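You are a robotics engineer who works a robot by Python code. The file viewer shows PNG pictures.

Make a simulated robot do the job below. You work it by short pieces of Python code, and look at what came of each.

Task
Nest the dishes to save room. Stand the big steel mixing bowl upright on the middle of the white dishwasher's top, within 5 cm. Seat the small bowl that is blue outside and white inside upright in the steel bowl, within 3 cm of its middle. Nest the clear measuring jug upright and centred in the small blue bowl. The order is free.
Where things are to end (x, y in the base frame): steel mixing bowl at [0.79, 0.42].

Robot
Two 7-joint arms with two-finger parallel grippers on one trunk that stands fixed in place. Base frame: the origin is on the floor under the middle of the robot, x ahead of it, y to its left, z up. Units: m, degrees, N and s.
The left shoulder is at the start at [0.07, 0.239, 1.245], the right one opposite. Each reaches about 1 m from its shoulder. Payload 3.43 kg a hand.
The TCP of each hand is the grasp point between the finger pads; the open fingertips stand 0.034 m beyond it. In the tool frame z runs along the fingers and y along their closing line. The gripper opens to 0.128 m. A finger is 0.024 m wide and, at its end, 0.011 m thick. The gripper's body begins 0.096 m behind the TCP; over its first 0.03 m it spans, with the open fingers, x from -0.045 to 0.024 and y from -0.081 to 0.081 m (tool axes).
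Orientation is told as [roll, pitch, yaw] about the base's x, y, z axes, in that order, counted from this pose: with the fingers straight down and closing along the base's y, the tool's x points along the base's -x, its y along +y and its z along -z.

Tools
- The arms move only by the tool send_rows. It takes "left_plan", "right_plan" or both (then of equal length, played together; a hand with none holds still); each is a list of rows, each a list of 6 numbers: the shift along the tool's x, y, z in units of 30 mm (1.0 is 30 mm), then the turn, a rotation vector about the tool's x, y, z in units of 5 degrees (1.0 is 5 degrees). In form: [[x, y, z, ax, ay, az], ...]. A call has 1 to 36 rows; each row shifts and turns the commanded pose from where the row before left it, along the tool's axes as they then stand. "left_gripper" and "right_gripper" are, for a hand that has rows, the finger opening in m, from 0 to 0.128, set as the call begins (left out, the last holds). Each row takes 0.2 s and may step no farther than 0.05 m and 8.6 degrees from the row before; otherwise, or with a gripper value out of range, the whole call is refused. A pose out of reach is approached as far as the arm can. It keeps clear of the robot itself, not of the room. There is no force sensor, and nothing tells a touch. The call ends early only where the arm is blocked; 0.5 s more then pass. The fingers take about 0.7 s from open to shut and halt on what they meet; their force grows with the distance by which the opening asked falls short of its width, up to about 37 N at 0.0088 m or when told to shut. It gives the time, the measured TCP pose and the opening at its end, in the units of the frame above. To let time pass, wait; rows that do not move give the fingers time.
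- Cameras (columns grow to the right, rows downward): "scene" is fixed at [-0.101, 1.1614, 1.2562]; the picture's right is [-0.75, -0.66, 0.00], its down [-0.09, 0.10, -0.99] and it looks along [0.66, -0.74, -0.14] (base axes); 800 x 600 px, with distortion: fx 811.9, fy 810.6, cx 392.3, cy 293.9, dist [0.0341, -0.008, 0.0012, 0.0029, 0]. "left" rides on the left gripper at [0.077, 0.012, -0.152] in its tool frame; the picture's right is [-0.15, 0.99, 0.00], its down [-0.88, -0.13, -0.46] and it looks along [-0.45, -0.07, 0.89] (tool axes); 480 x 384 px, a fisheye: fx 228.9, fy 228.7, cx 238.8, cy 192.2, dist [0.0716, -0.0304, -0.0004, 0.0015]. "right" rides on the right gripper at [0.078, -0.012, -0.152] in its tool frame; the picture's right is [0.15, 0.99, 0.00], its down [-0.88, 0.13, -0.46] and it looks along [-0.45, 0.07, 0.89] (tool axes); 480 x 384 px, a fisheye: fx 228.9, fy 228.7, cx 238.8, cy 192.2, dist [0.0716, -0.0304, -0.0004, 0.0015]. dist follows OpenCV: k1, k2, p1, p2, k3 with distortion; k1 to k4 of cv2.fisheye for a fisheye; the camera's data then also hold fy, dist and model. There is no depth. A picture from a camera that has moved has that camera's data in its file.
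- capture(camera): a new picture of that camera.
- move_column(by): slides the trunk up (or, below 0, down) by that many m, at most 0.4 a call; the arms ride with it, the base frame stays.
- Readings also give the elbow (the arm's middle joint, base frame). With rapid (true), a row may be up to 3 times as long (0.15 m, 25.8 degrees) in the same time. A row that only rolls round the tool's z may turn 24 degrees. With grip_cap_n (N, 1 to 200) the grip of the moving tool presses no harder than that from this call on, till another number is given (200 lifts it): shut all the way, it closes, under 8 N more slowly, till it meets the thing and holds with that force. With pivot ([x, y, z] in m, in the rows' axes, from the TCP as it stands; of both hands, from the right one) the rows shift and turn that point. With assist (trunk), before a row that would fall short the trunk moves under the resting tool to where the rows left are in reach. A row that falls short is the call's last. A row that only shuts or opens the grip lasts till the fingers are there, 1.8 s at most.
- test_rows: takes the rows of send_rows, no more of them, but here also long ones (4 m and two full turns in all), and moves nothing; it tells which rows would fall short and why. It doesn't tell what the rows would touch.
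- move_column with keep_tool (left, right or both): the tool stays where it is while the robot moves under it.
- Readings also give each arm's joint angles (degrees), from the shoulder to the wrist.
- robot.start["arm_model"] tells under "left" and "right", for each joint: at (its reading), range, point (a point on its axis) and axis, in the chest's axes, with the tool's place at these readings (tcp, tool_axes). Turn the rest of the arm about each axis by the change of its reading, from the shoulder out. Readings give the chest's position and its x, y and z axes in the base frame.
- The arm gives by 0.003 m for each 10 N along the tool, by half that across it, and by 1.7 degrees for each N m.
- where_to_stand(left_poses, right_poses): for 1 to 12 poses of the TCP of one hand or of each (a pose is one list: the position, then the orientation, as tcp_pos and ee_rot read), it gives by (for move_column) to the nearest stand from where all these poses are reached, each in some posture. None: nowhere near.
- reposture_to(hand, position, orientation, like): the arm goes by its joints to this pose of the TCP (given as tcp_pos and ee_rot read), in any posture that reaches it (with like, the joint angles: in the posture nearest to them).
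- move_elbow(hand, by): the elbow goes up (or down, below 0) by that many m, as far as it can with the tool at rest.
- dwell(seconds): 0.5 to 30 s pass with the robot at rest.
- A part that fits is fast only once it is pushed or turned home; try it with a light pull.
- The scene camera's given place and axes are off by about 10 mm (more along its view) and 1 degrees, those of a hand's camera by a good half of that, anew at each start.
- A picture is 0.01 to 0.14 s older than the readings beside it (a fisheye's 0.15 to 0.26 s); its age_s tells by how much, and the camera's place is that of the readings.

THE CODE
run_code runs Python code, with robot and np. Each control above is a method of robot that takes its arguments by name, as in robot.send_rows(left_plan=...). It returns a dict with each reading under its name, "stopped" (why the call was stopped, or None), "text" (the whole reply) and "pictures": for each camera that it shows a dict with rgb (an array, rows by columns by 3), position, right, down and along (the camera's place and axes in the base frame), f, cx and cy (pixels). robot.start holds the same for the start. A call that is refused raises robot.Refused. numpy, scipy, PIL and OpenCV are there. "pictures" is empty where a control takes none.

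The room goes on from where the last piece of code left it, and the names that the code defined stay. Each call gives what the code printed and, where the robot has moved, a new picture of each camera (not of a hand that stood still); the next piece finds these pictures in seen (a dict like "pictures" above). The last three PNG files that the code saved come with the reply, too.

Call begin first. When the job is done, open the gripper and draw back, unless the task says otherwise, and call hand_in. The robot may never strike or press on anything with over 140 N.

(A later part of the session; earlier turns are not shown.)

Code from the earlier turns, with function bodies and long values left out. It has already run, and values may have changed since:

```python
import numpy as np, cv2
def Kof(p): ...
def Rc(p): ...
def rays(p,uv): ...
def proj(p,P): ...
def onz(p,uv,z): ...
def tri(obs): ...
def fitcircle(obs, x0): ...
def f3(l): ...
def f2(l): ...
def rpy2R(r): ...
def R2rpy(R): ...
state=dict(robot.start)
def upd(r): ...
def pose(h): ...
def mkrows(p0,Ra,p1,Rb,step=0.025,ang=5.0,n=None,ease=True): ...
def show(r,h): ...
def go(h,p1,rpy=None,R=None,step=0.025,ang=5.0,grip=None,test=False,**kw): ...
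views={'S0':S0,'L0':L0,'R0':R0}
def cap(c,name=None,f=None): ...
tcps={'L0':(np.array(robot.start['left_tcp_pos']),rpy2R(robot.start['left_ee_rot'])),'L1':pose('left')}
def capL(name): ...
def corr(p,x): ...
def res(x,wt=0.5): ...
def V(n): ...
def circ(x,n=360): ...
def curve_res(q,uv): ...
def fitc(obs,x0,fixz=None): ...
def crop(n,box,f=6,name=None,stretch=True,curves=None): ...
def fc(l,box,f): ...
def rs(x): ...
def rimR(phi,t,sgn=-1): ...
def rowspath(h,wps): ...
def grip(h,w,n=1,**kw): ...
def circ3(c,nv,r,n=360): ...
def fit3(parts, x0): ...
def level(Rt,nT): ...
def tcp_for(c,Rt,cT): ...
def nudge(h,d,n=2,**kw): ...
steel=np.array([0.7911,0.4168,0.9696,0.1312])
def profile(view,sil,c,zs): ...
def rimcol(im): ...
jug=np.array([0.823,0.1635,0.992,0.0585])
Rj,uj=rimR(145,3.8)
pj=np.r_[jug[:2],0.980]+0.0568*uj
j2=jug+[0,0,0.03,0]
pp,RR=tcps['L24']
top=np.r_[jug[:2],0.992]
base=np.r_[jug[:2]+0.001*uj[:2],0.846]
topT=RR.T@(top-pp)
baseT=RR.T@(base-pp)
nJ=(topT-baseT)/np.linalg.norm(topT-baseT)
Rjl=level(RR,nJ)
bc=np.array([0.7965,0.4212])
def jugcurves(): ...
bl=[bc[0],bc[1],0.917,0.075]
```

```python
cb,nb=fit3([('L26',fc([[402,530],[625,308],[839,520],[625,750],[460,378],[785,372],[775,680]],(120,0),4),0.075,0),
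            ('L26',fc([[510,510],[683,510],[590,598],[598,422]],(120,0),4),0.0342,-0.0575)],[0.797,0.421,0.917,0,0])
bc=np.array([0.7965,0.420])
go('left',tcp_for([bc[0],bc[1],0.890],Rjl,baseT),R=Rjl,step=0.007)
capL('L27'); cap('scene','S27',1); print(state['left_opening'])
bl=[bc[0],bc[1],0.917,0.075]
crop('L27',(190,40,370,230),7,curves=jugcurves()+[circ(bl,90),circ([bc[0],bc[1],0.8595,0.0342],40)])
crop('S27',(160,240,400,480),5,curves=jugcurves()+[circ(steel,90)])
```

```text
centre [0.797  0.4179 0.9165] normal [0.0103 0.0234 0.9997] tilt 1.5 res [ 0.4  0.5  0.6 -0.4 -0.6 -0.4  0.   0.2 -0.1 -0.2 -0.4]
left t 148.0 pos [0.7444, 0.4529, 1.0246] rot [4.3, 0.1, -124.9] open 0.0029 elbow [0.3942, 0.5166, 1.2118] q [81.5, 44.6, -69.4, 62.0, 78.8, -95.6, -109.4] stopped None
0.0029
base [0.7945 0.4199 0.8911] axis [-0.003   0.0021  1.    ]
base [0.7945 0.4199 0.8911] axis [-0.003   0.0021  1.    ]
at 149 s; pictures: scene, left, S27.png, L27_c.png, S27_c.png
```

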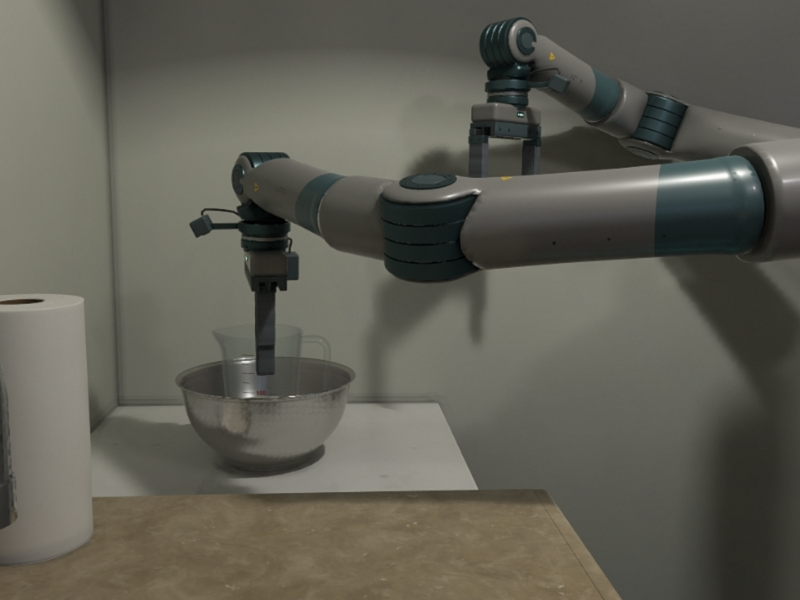

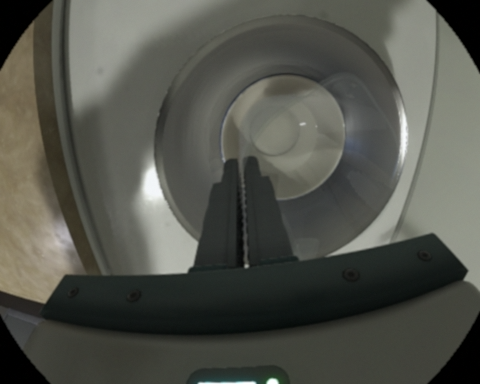

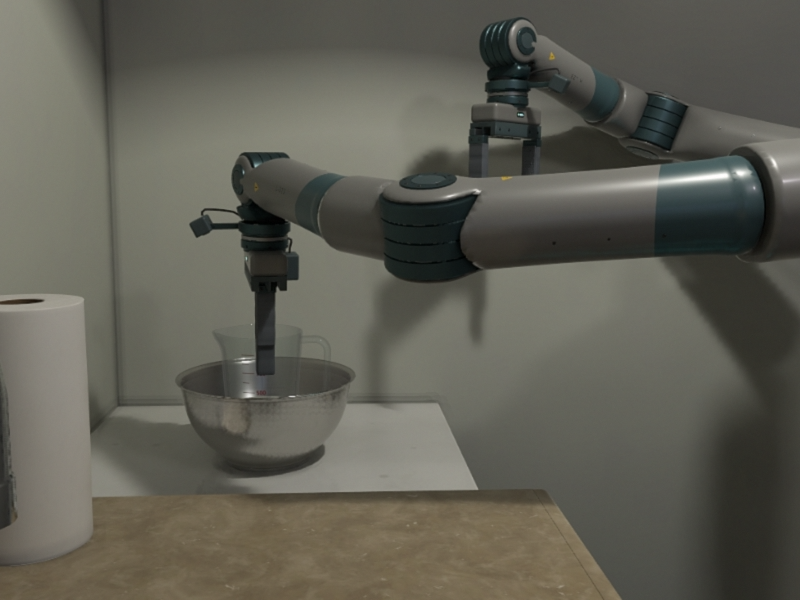

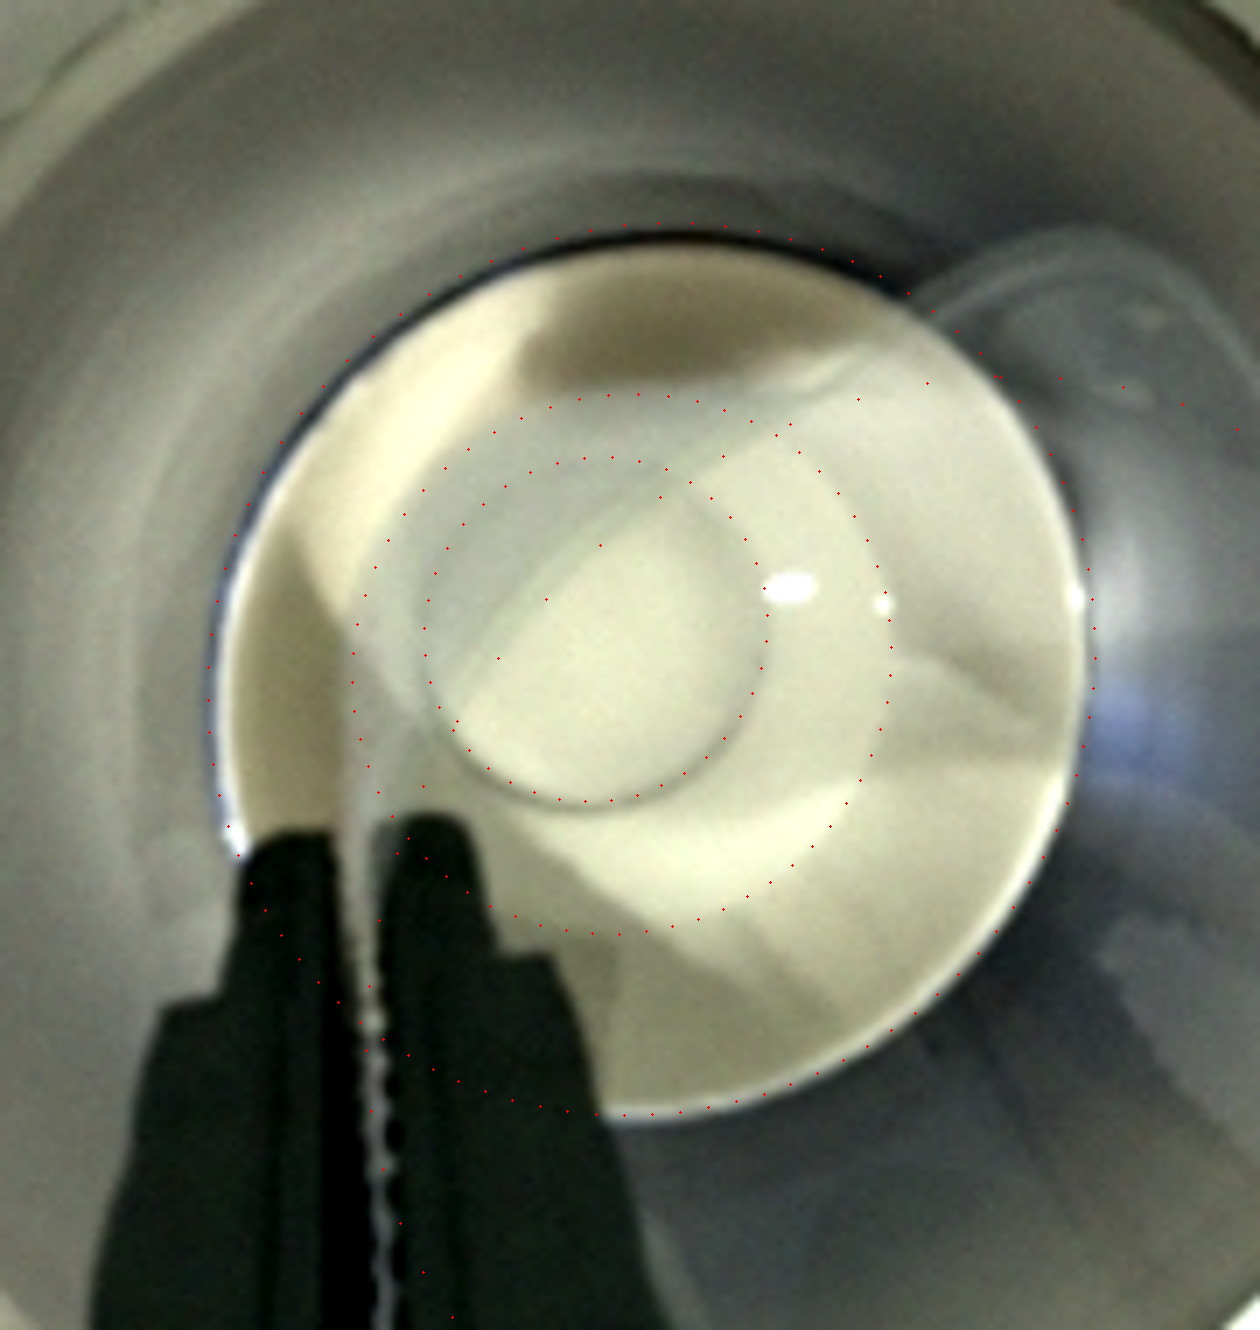

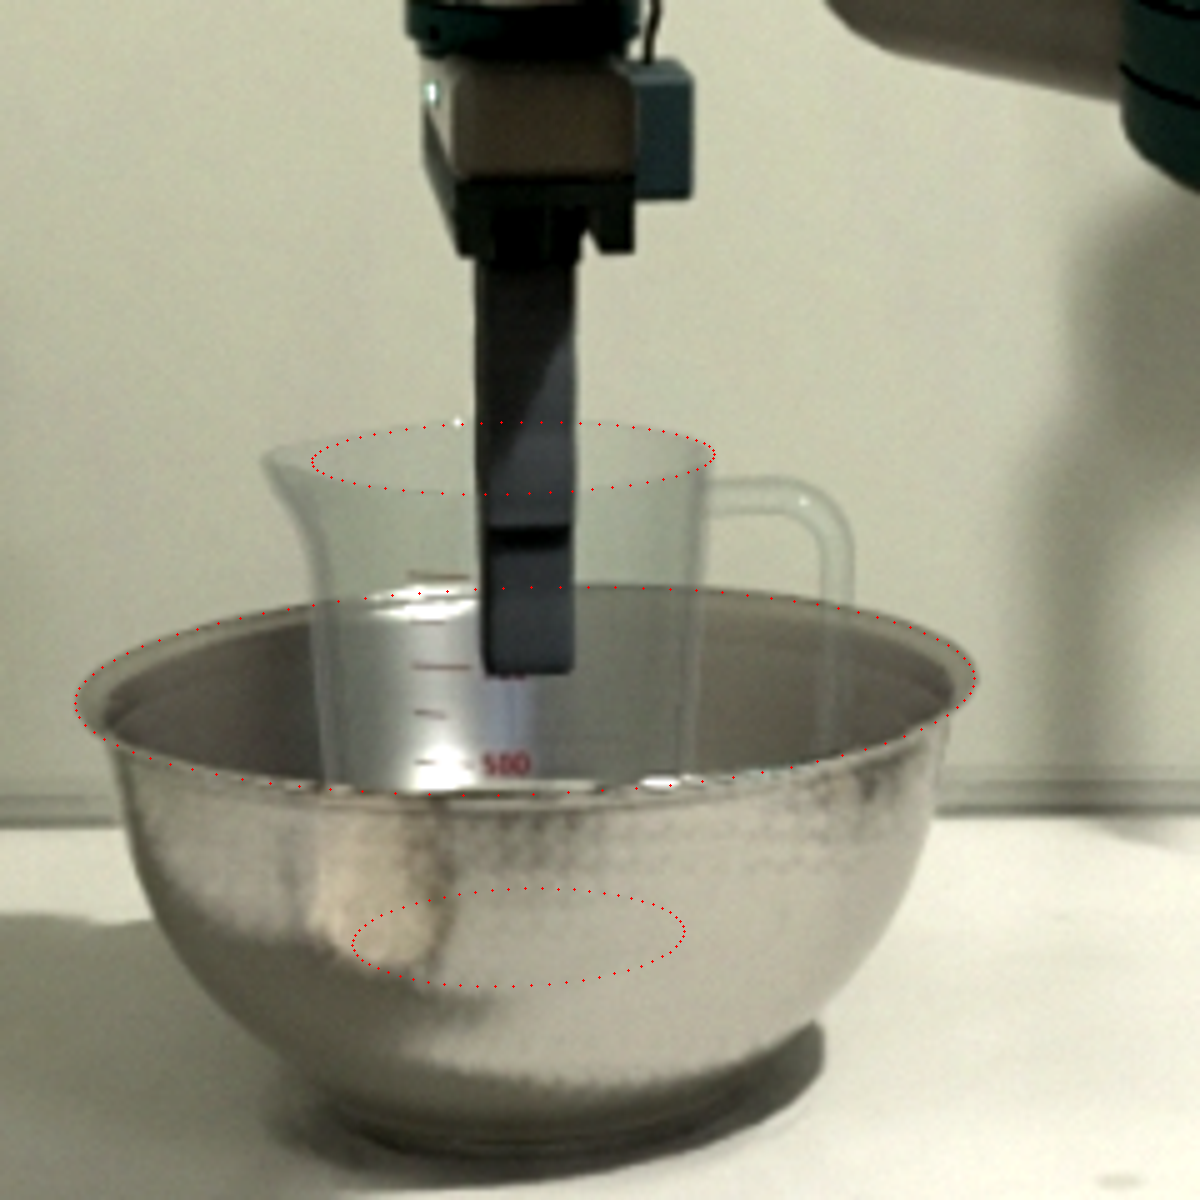

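```python
nudge('left',[0.0025,-0.002,-0.005],3); upd(robot.dwell(seconds=0.5))
def scene_hand_row(im):  # sub-pixel row of the fingertip's lower edge in the scene picture
    g=im[368:396,261:271].astype(float).mean((1,2)); d=np.abs(np.diff(g)); i=d.argmax()
    return g
def rep():
    pp,RR=pose('left'); print('   base',(pp+RR@baseT).round(4),'axis',(RR@nJ).round(4))
rep(); simg=[cap('scene')['rgb']]
def vshift(a,b,box):
    A=a[box[1]:box[3],box[0]:box[2]].astype(np.float32).mean(2); B=b[box[1]:box[3],box[0]:box[2]].astype(np.float32).mean(2)
    W=np.eye(2,3,dtype=np.float32); cv2.findTransformECC(A,B,W,cv2.MOTION_TRANSLATION,(3,100,1e-6),None,3); return W[:,2].round(2)
for i in range(4):
    p0=pose('left')[0]
    nudge('left',[0,0,-0.0025],2); upd(robot.dwell(seconds=0.5)); rep(); simg.append(cap('scene')['rgb'])
    sh=vshift(simg[-2],simg[-1],(238,245,305,305)); print('   hand px',sh,'jug px',vshift(simg[-2],simg[-1],(205,322,245,355)))
    if sh[1]<1.1: break
```

```text
left t 149.5 pos [0.7478, 0.4525, 1.0201] rot [4.3, 0.1, -124.9] open 0.0029 elbow [0.3972, 0.5109, 1.2112] q [81.3, 44.0, -69.4, 61.3, 78.6, -95.2, -109.7] stopped None
   base [0.798  0.4194 0.8866] axis [-0.003   0.0021  1.    ]
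left t 150.9 pos [0.7482, 0.4512, 1.0169] rot [4.3, 0.1, -124.9] open 0.0029 elbow [0.3965, 0.515, 1.21] q [81.0, 44.0, -69.4, 61.3, 78.5, -94.9, -109.6] stopped None
   base [0.7982 0.4182 0.8835] axis [-0.003   0.0021  1.    ]
   hand px [0.29 2.4 ] jug px [0.21 2.91]
left t 152.1 pos [0.7484, 0.4518, 1.0153] rot [4.3, 0.1, -124.9] open 0.0029 elbow [0.3979, 0.5135, 1.2102] q [80.8, 43.9, -69.4, 61.1, 78.4, -94.7, -109.8] stopped None
   base [0.7985 0.4186 0.8819] axis [-0.003   0.0021  1.    ]
   hand px [-0.6   1.69] jug px [-0.32  1.97]
left t 153.3 pos [0.7481, 0.4521, 1.0133] rot [4.3, 0.1, -124.9] open 0.0029 elbow [0.3975, 0.5166, 1.2089] q [80.7, 44.0, -69.4, 61.3, 78.4, -94.6, -109.8] stopped None
   base [0.7982 0.4188 0.8796] axis [-0.003   0.0021  1.    ]
   hand px [0.13 1.27] jug px [0.27 1.27]
left t 154.5 pos [0.7475, 0.4516, 1.0108] rot [4.3, 0.1, -124.9] open 0.0029 elbow [0.3972, 0.5139, 1.2058] q [80.4, 44.1, -69.4, 61.3, 78.3, -94.4, -109.7] stopped None
   base [0.7976 0.4186 0.8774] axis [-0.003   0.0021  1.    ]
   hand px [0.11 1.74] jug px [0.2  1.81]
at 155 s; pictures: scene, left
```

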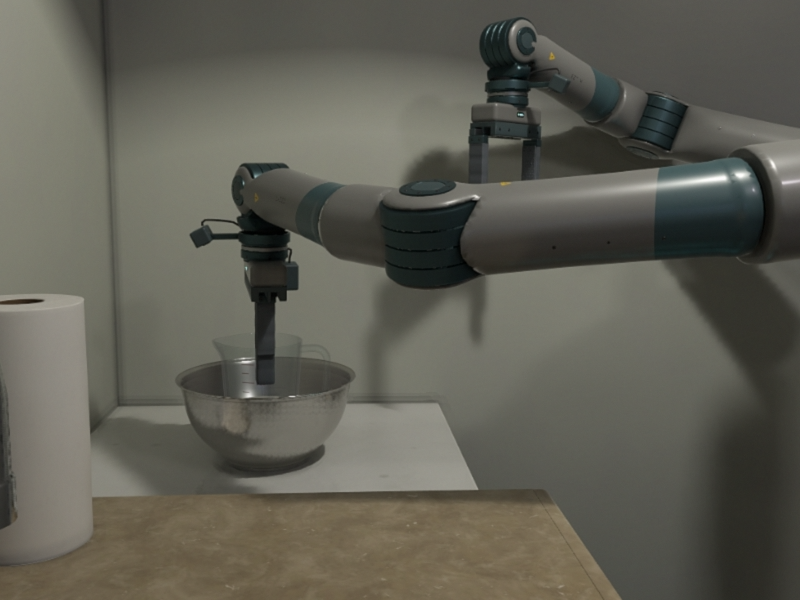

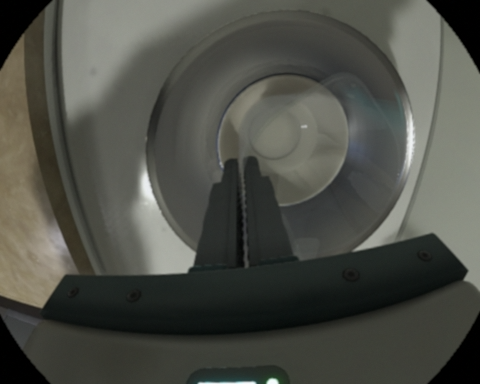

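```python
for i in range(4):
    nudge('left',[-0.0007 if i==0 else 0,0,-0.0025],2); upd(robot.dwell(seconds=0.5)); rep(); simg.append(cap('scene')['rgb'])
    sh=vshift(simg[-2],simg[-1],(238,245,305,305)); sj=vshift(simg[-2],simg[-1],(205,325,245,355)); print('   hand px',sh,'jug px',sj)
    if sh[1]<1.0 or sj[1]<0.9 or abs(state['left_ee_rot'][0]-4.3)>0.45: break
capL('L28'); cap('scene','S28',1)
crop('L28',(190,40,370,230),7,curves=jugcurves()+[circ(bl,90),circ([bc[0],bc[1],0.8595,0.0342],40)])
crop('S28',(160,240,400,480),5,curves=jugcurves()+[circ(steel,90)])
```

```text
left t 155.7 pos [0.7475, 0.4507, 1.0075] rot [4.3, 0.2, -124.9] open 0.0029 elbow [0.3941, 0.5166, 1.2055] q [80.1, 44.3, -69.4, 61.9, 78.3, -94.2, -109.5] stopped None
   base [0.7975 0.4176 0.874 ] axis [-0.003   0.0021  1.    ]
   hand px [0.83 2.36] jug px [1.   2.54]
left t 157.1 pos [0.7472, 0.4515, 1.0056] rot [4.5, 0.2, -124.7] open 0.0029 elbow [0.3947, 0.5166, 1.203] q [79.8, 44.4, -69.3, 62.0, 78.2, -93.9, -109.4] stopped None
   base [0.798  0.4185 0.8724] axis [-0.0068  0.0026  1.    ]
   hand px [0.29 1.58] jug px [0.58 1.85]
left t 158.4 pos [0.7473, 0.4518, 1.0051] rot [4.7, 0.1, -124.9] open 0.0029 elbow [0.395, 0.515, 1.203] q [79.7, 44.3, -69.2, 61.7, 78.3, -93.7, -109.7] stopped None
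   base [0.7982 0.4182 0.8722] axis [-0.0087  0.0061  0.9999]
   hand px [-0.3   0.34] jug px [0.4  1.21]
base [0.7982 0.4182 0.8722] axis [-0.0087  0.0061  0.9999]
base [0.7982 0.4182 0.8722] axis [-0.0087  0.0061  0.9999]
at 159 s; pictures: scene, left, S28.png, L28_c.png, S28_c.png
```

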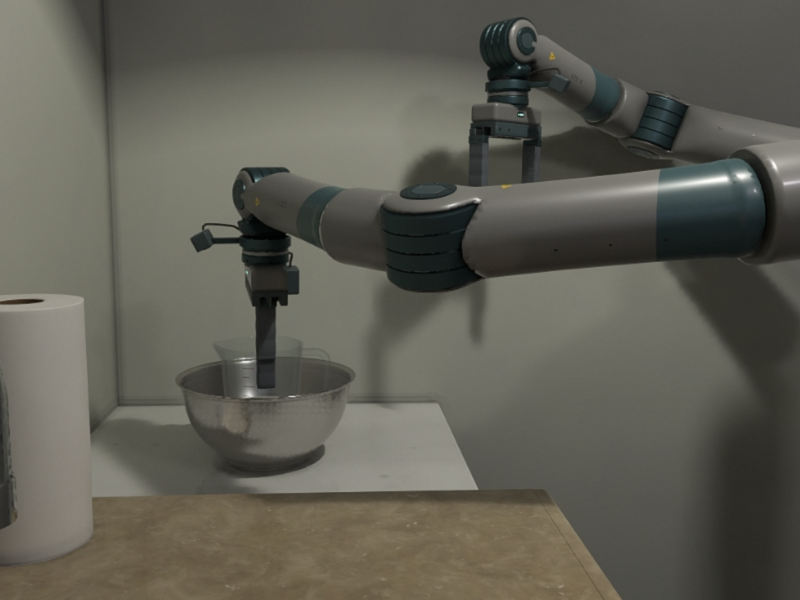

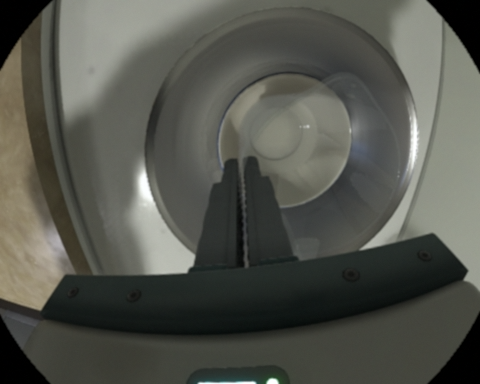

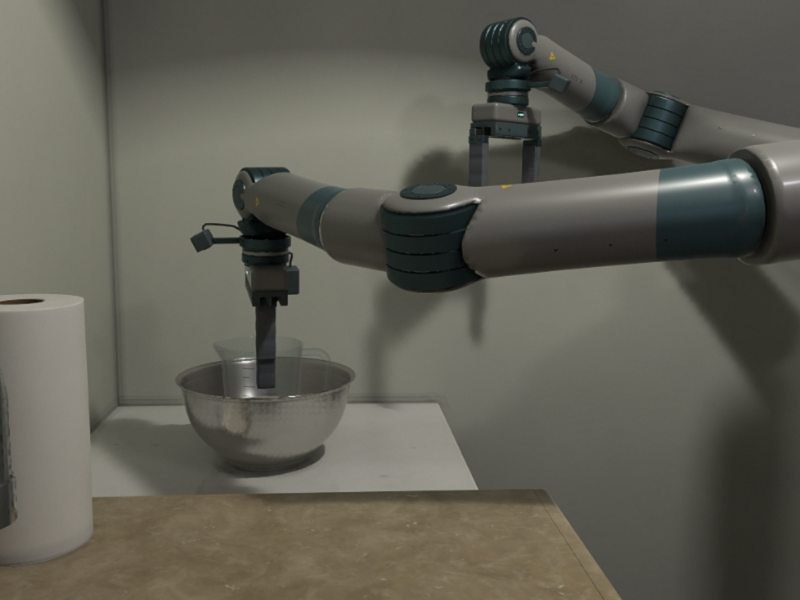

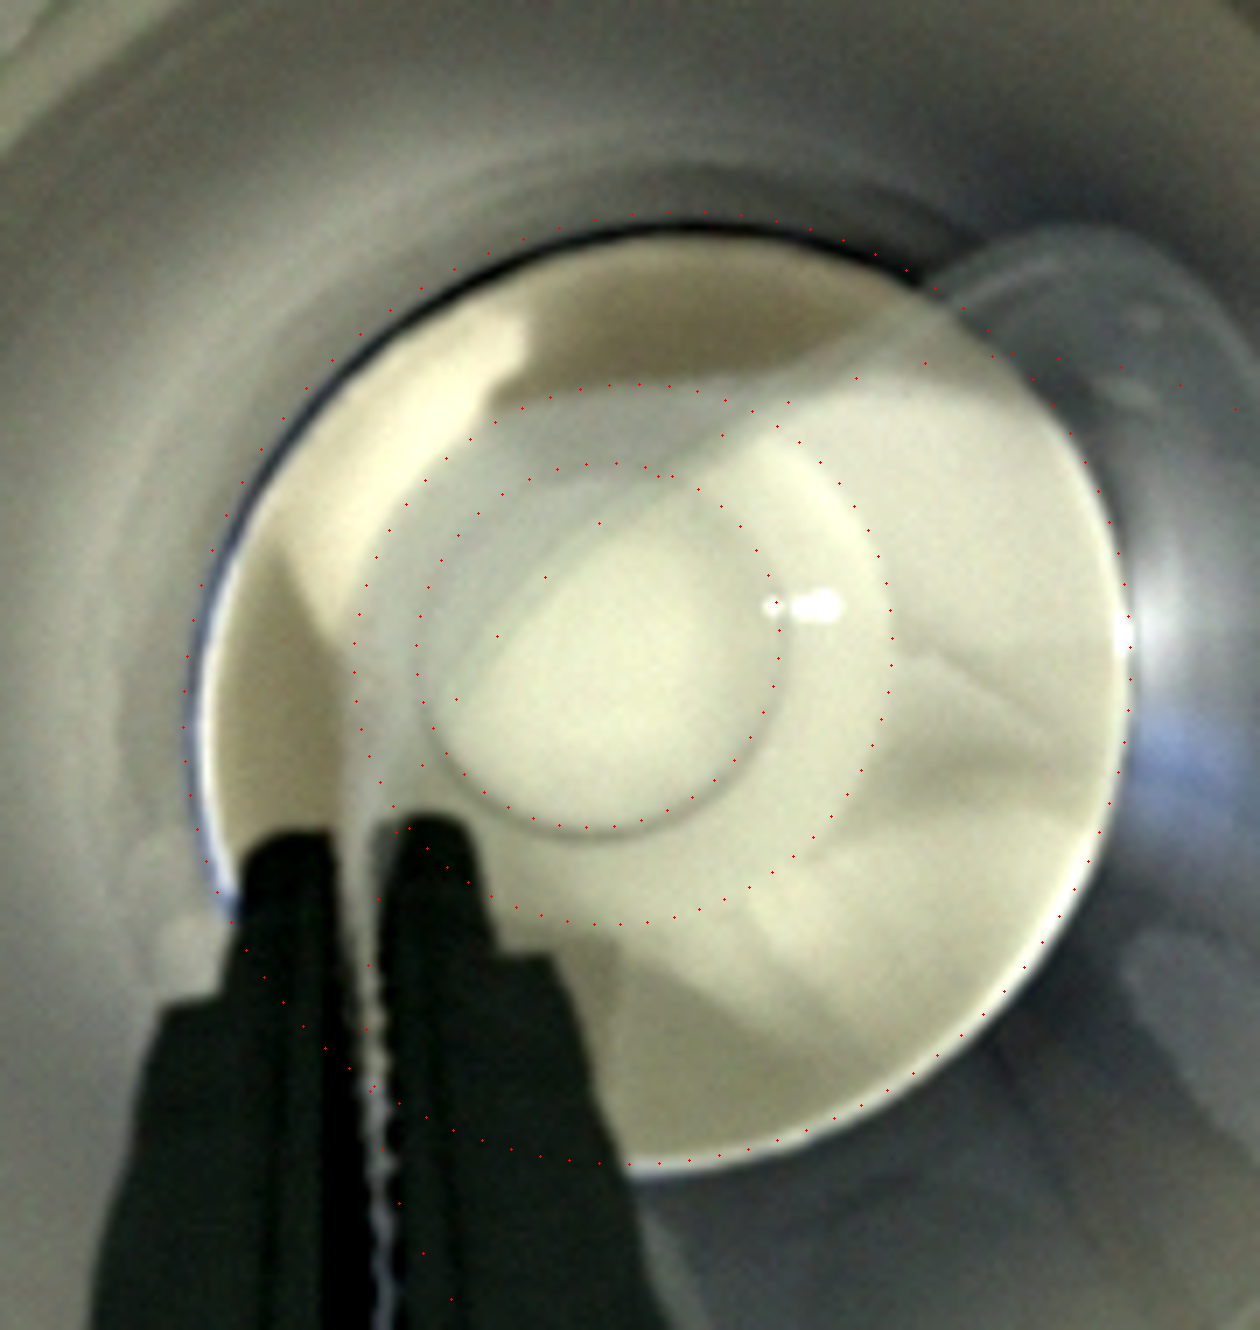

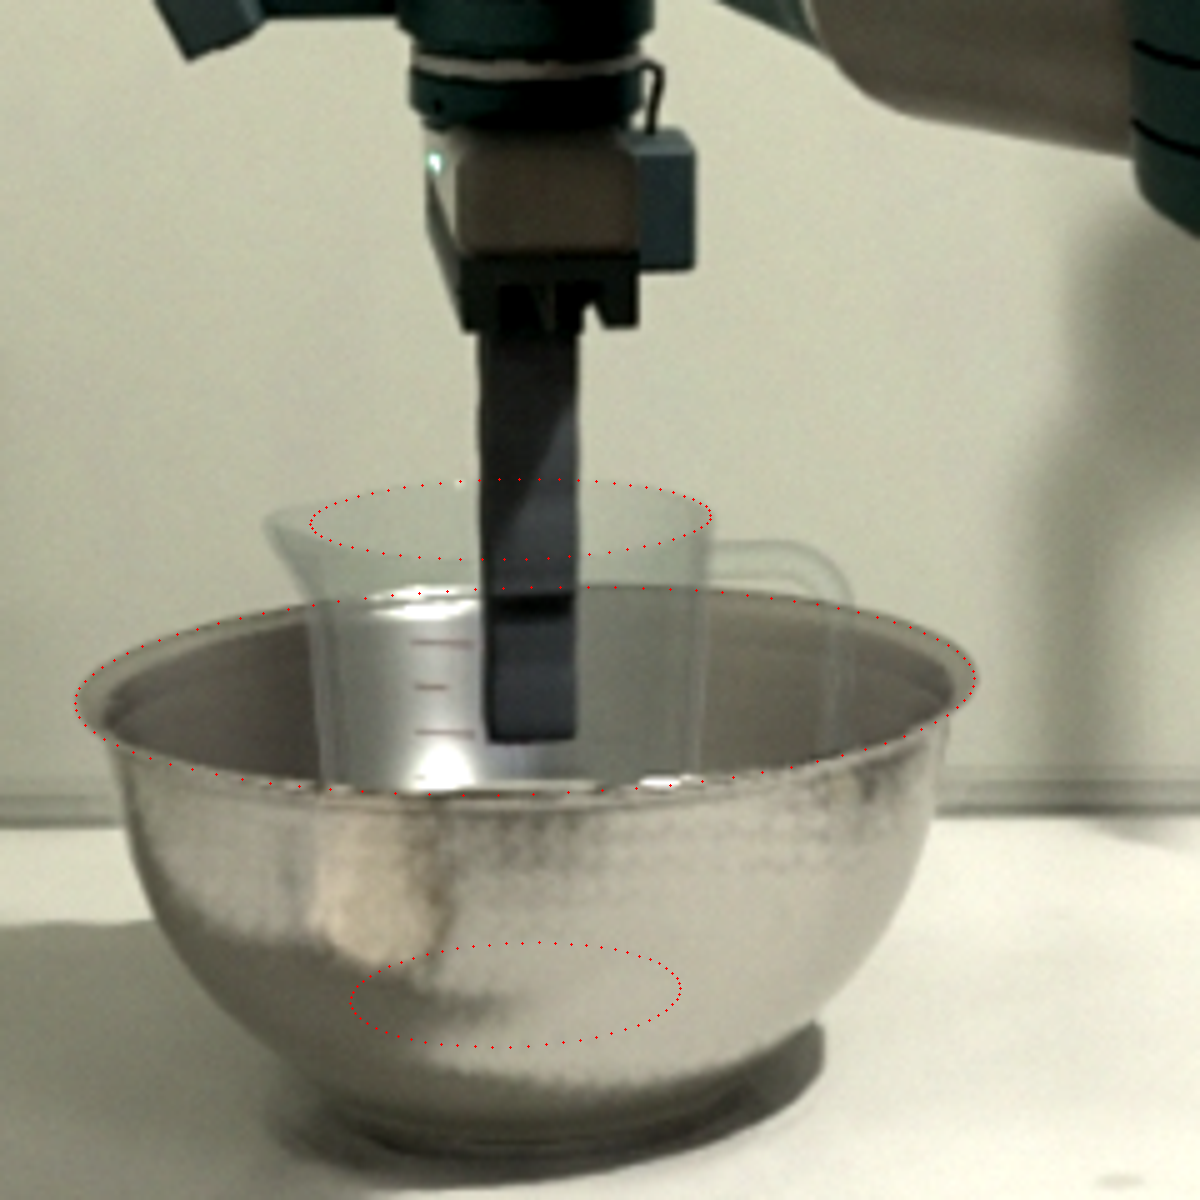

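```python
grip('left',0.007); grip('left',0.014); grip('left',0.032)
upd(robot.dwell(seconds=1.0))
capL('L29'); cap('scene','S29',1)
JC=[circ([0.797,0.419,1.018,0.0585],60),circ([0.797,0.419,0.872,0.049],60)]
crop('L29',(160,40,440,290),5,curves=JC+[circ(bl,90)])
crop('S29',(160,240,400,480),5,curves=JC+[circ(steel,90)])
```

```text
left t 160.2 pos [0.7465, 0.4526, 1.003] rot [4.0, 0.2, -124.8] open 0.0095 elbow [0.3989, 0.5139, 1.2053] q [79.7, 44.1, -69.4, 61.6, 78.1, -94.0, -109.5] stopped None
left t 160.9 pos [0.7469, 0.4515, 1.0034] rot [4.0, 0.1, -124.8] open 0.0137 elbow [0.3934, 0.5161, 1.2017] q [79.8, 44.0, -69.4, 61.2, 78.1, -94.1, -109.8] stopped None
left t 161.5 pos [0.747, 0.4522, 1.0019] rot [4.1, 0.6, -124.9] open 0.0316 elbow [0.3953, 0.5179, 1.2003] q [79.7, 44.2, -69.5, 61.9, 77.8, -93.8, -109.3] stopped None
at 163 s; pictures: scene, left, S29.png, L29_c.png, S29_c.png
```

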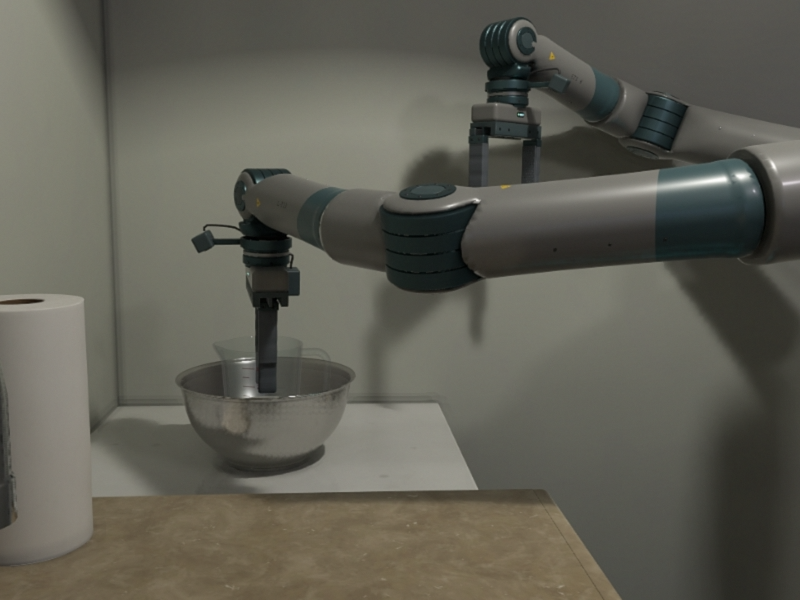

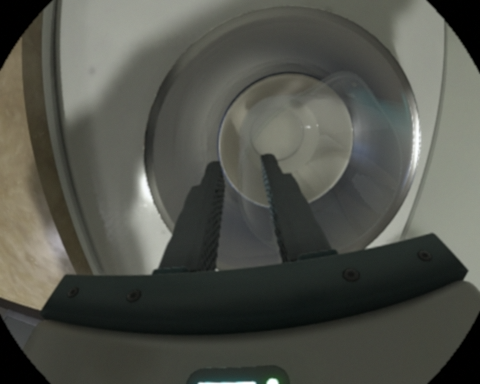

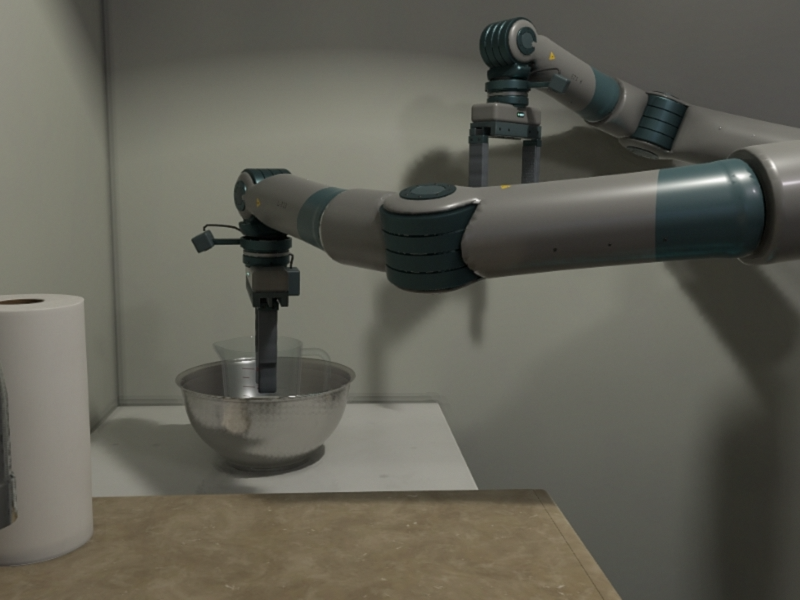

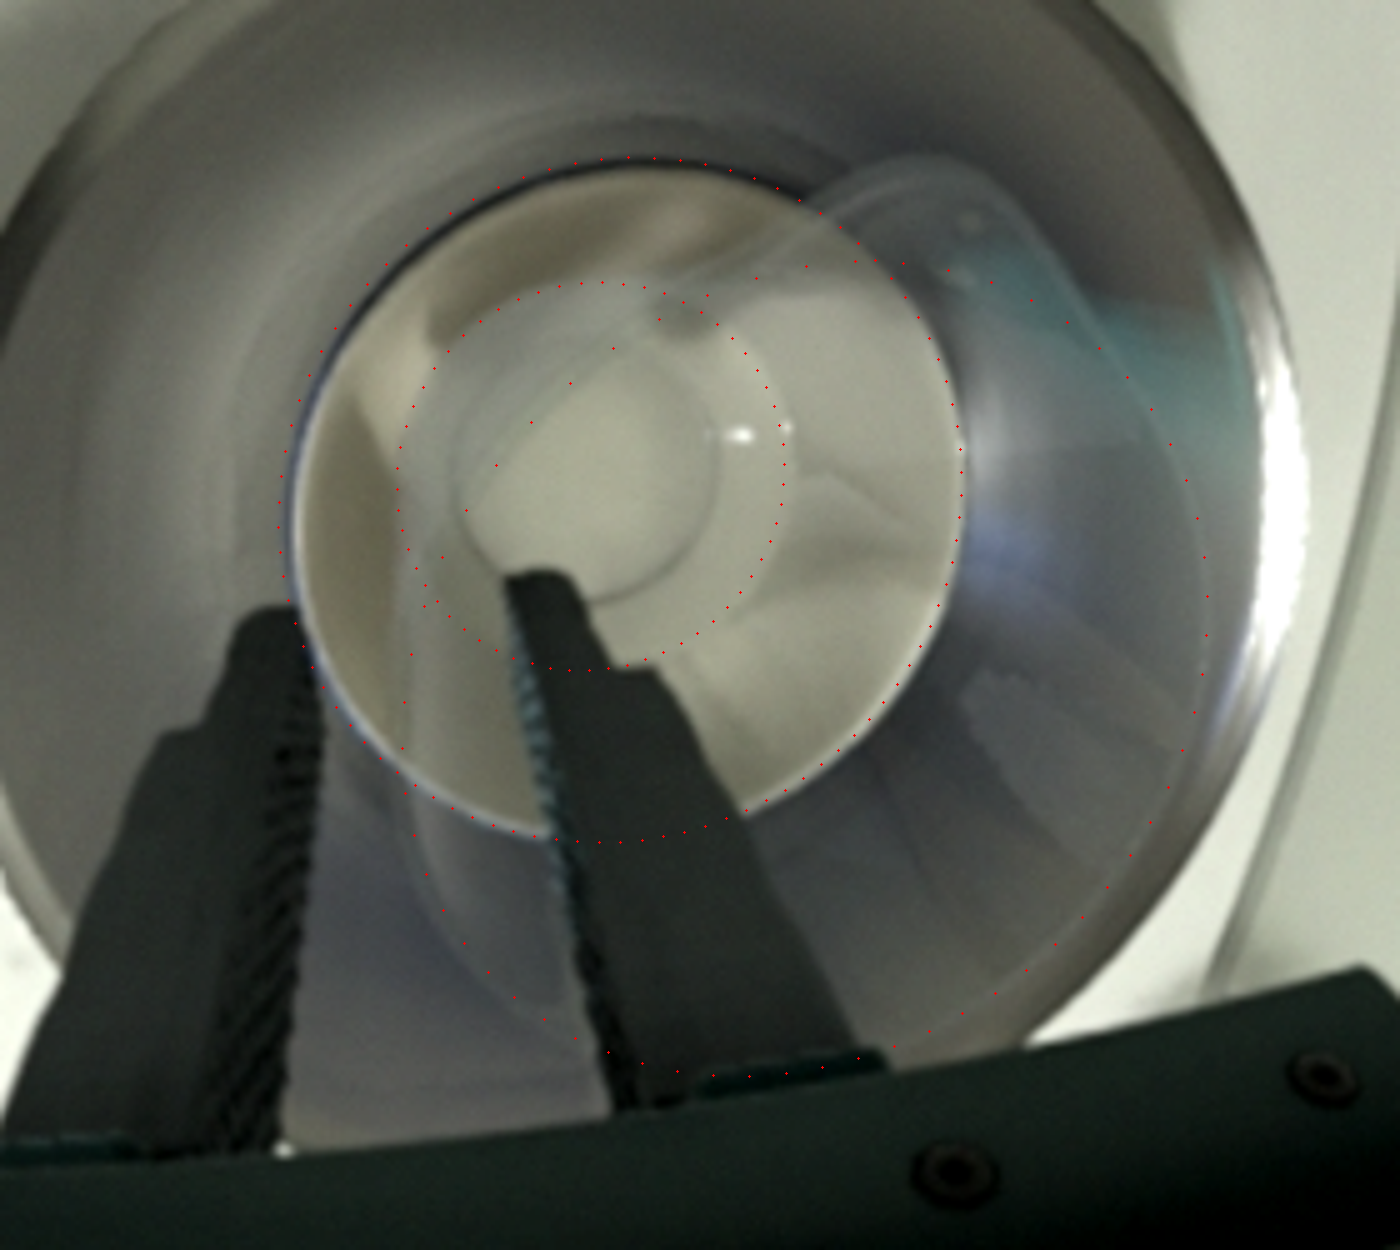

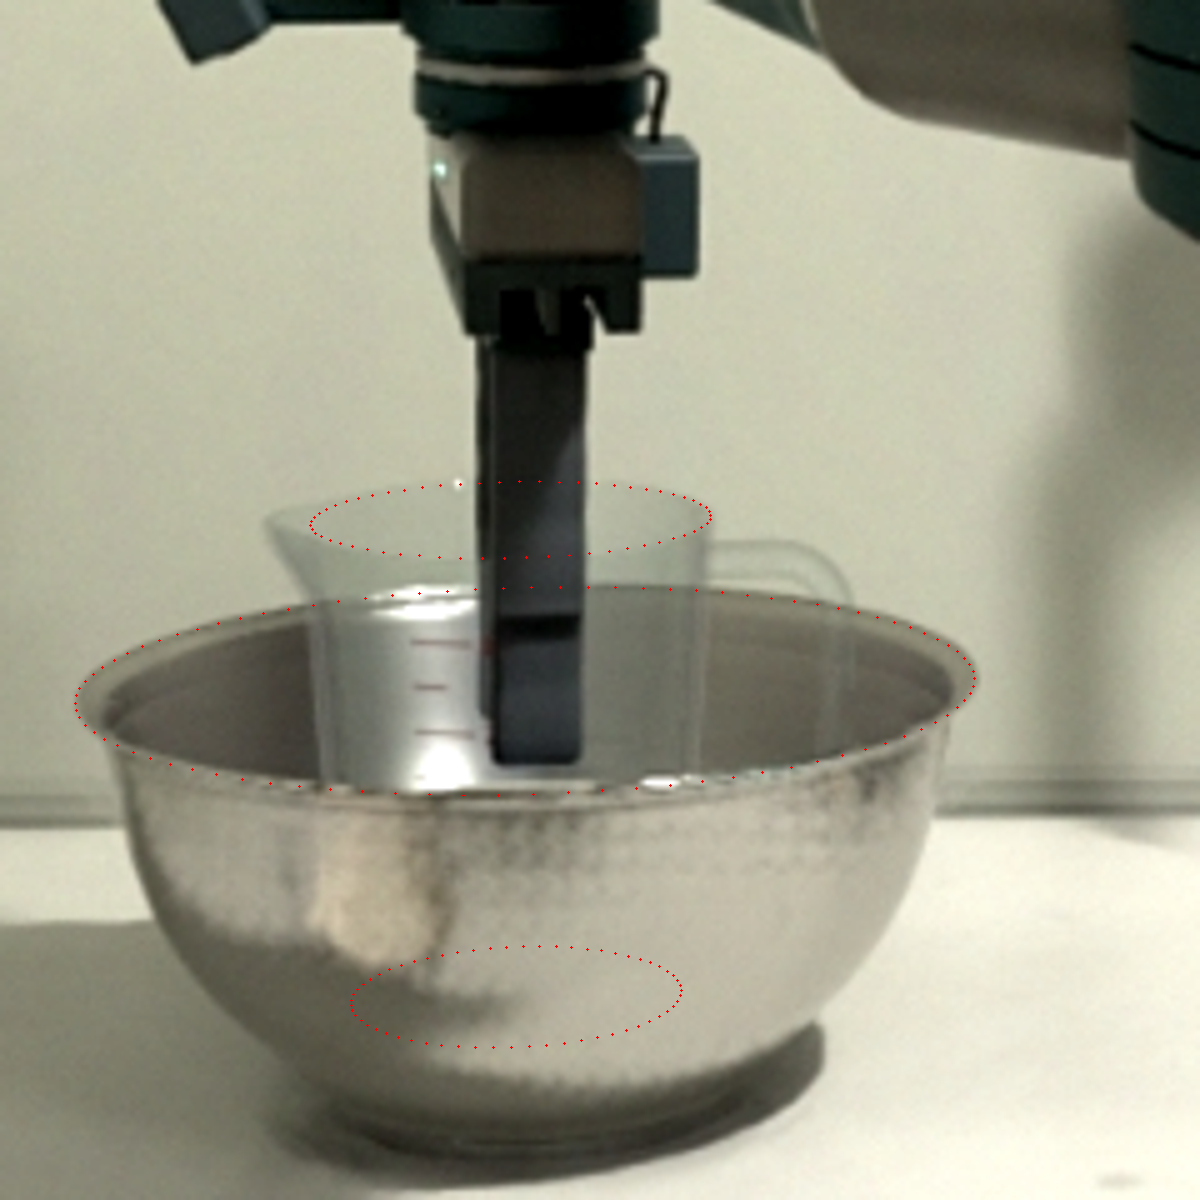

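```python
pp,RR=pose('left')
go('left',pp-RR[:,2]*0.125,step=0.012)
go('left',[0.70,0.44,1.15],[0,0,-60],grip=0.128)
go('left',[0.74,0.42,1.15],[0,-8,0]); capL('L30')
go('left',[0.53,0.46,1.18],[0,0,0]); cap('scene','S30',1)
upd(robot.dwell(seconds=5)); cap('scene','S31',1); capL('L31')
d=np.abs(views['S30']['rgb'].astype(float)-views['S31']['rgb']).mean(2); print('change in 5 s',d[330:480,170:360].mean().round(2),d[330:480,170:360].max())
print('roll shift px',vshift(views['S0']['rgb'],views['S31']['rgb'],(0,285,95,330)))
crop('L30',(110,10,370,260),5,curves=JC+[circ(bl,90),circ(steel,90)])
crop('S31',(160,300,400,480),6,curves=JC[:1]+[circ(steel,90)])
```

```text
left t 166.1 pos [0.7398, 0.4565, 1.1277] rot [4.1, 0.6, -124.9] open 0.0316 elbow [0.4008, 0.5133, 1.264] q [91.3, 43.8, -69.6, 60.4, 80.8, -104.6, -109.6] stopped None
left t 170.0 pos [0.7003, 0.4406, 1.1496] rot [0.0, -0.2, -59.7] open 0.1274 elbow [0.3813, 0.5301, 1.2957] q [97.1, 47.1, -79.2, 69.3, 88.8, -106.3, -37.3] stopped None
left t 173.5 pos [0.739, 0.4188, 1.1495] rot [-0.2, -7.6, -0.2] open 0.1274 elbow [0.3952, 0.5174, 1.2904] q [96.0, 44.7, -77.2, 68.5, 84.6, -100.1, 23.0] stopped None
left t 176.7 pos [0.5311, 0.4613, 1.1801] rot [0.1, -0.4, -0.1] open 0.1274 elbow [0.2549, 0.6221, 1.2908] q [100.7, 67.7, -77.1, 103.4, 99.0, -110.6, 37.6] stopped None
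change in 5 s 0.81 8.333333333333334
roll shift px [0.07 0.01]
at 182 s; pictures: scene, left, L31.png, L30_c.png, S31_c.png
```

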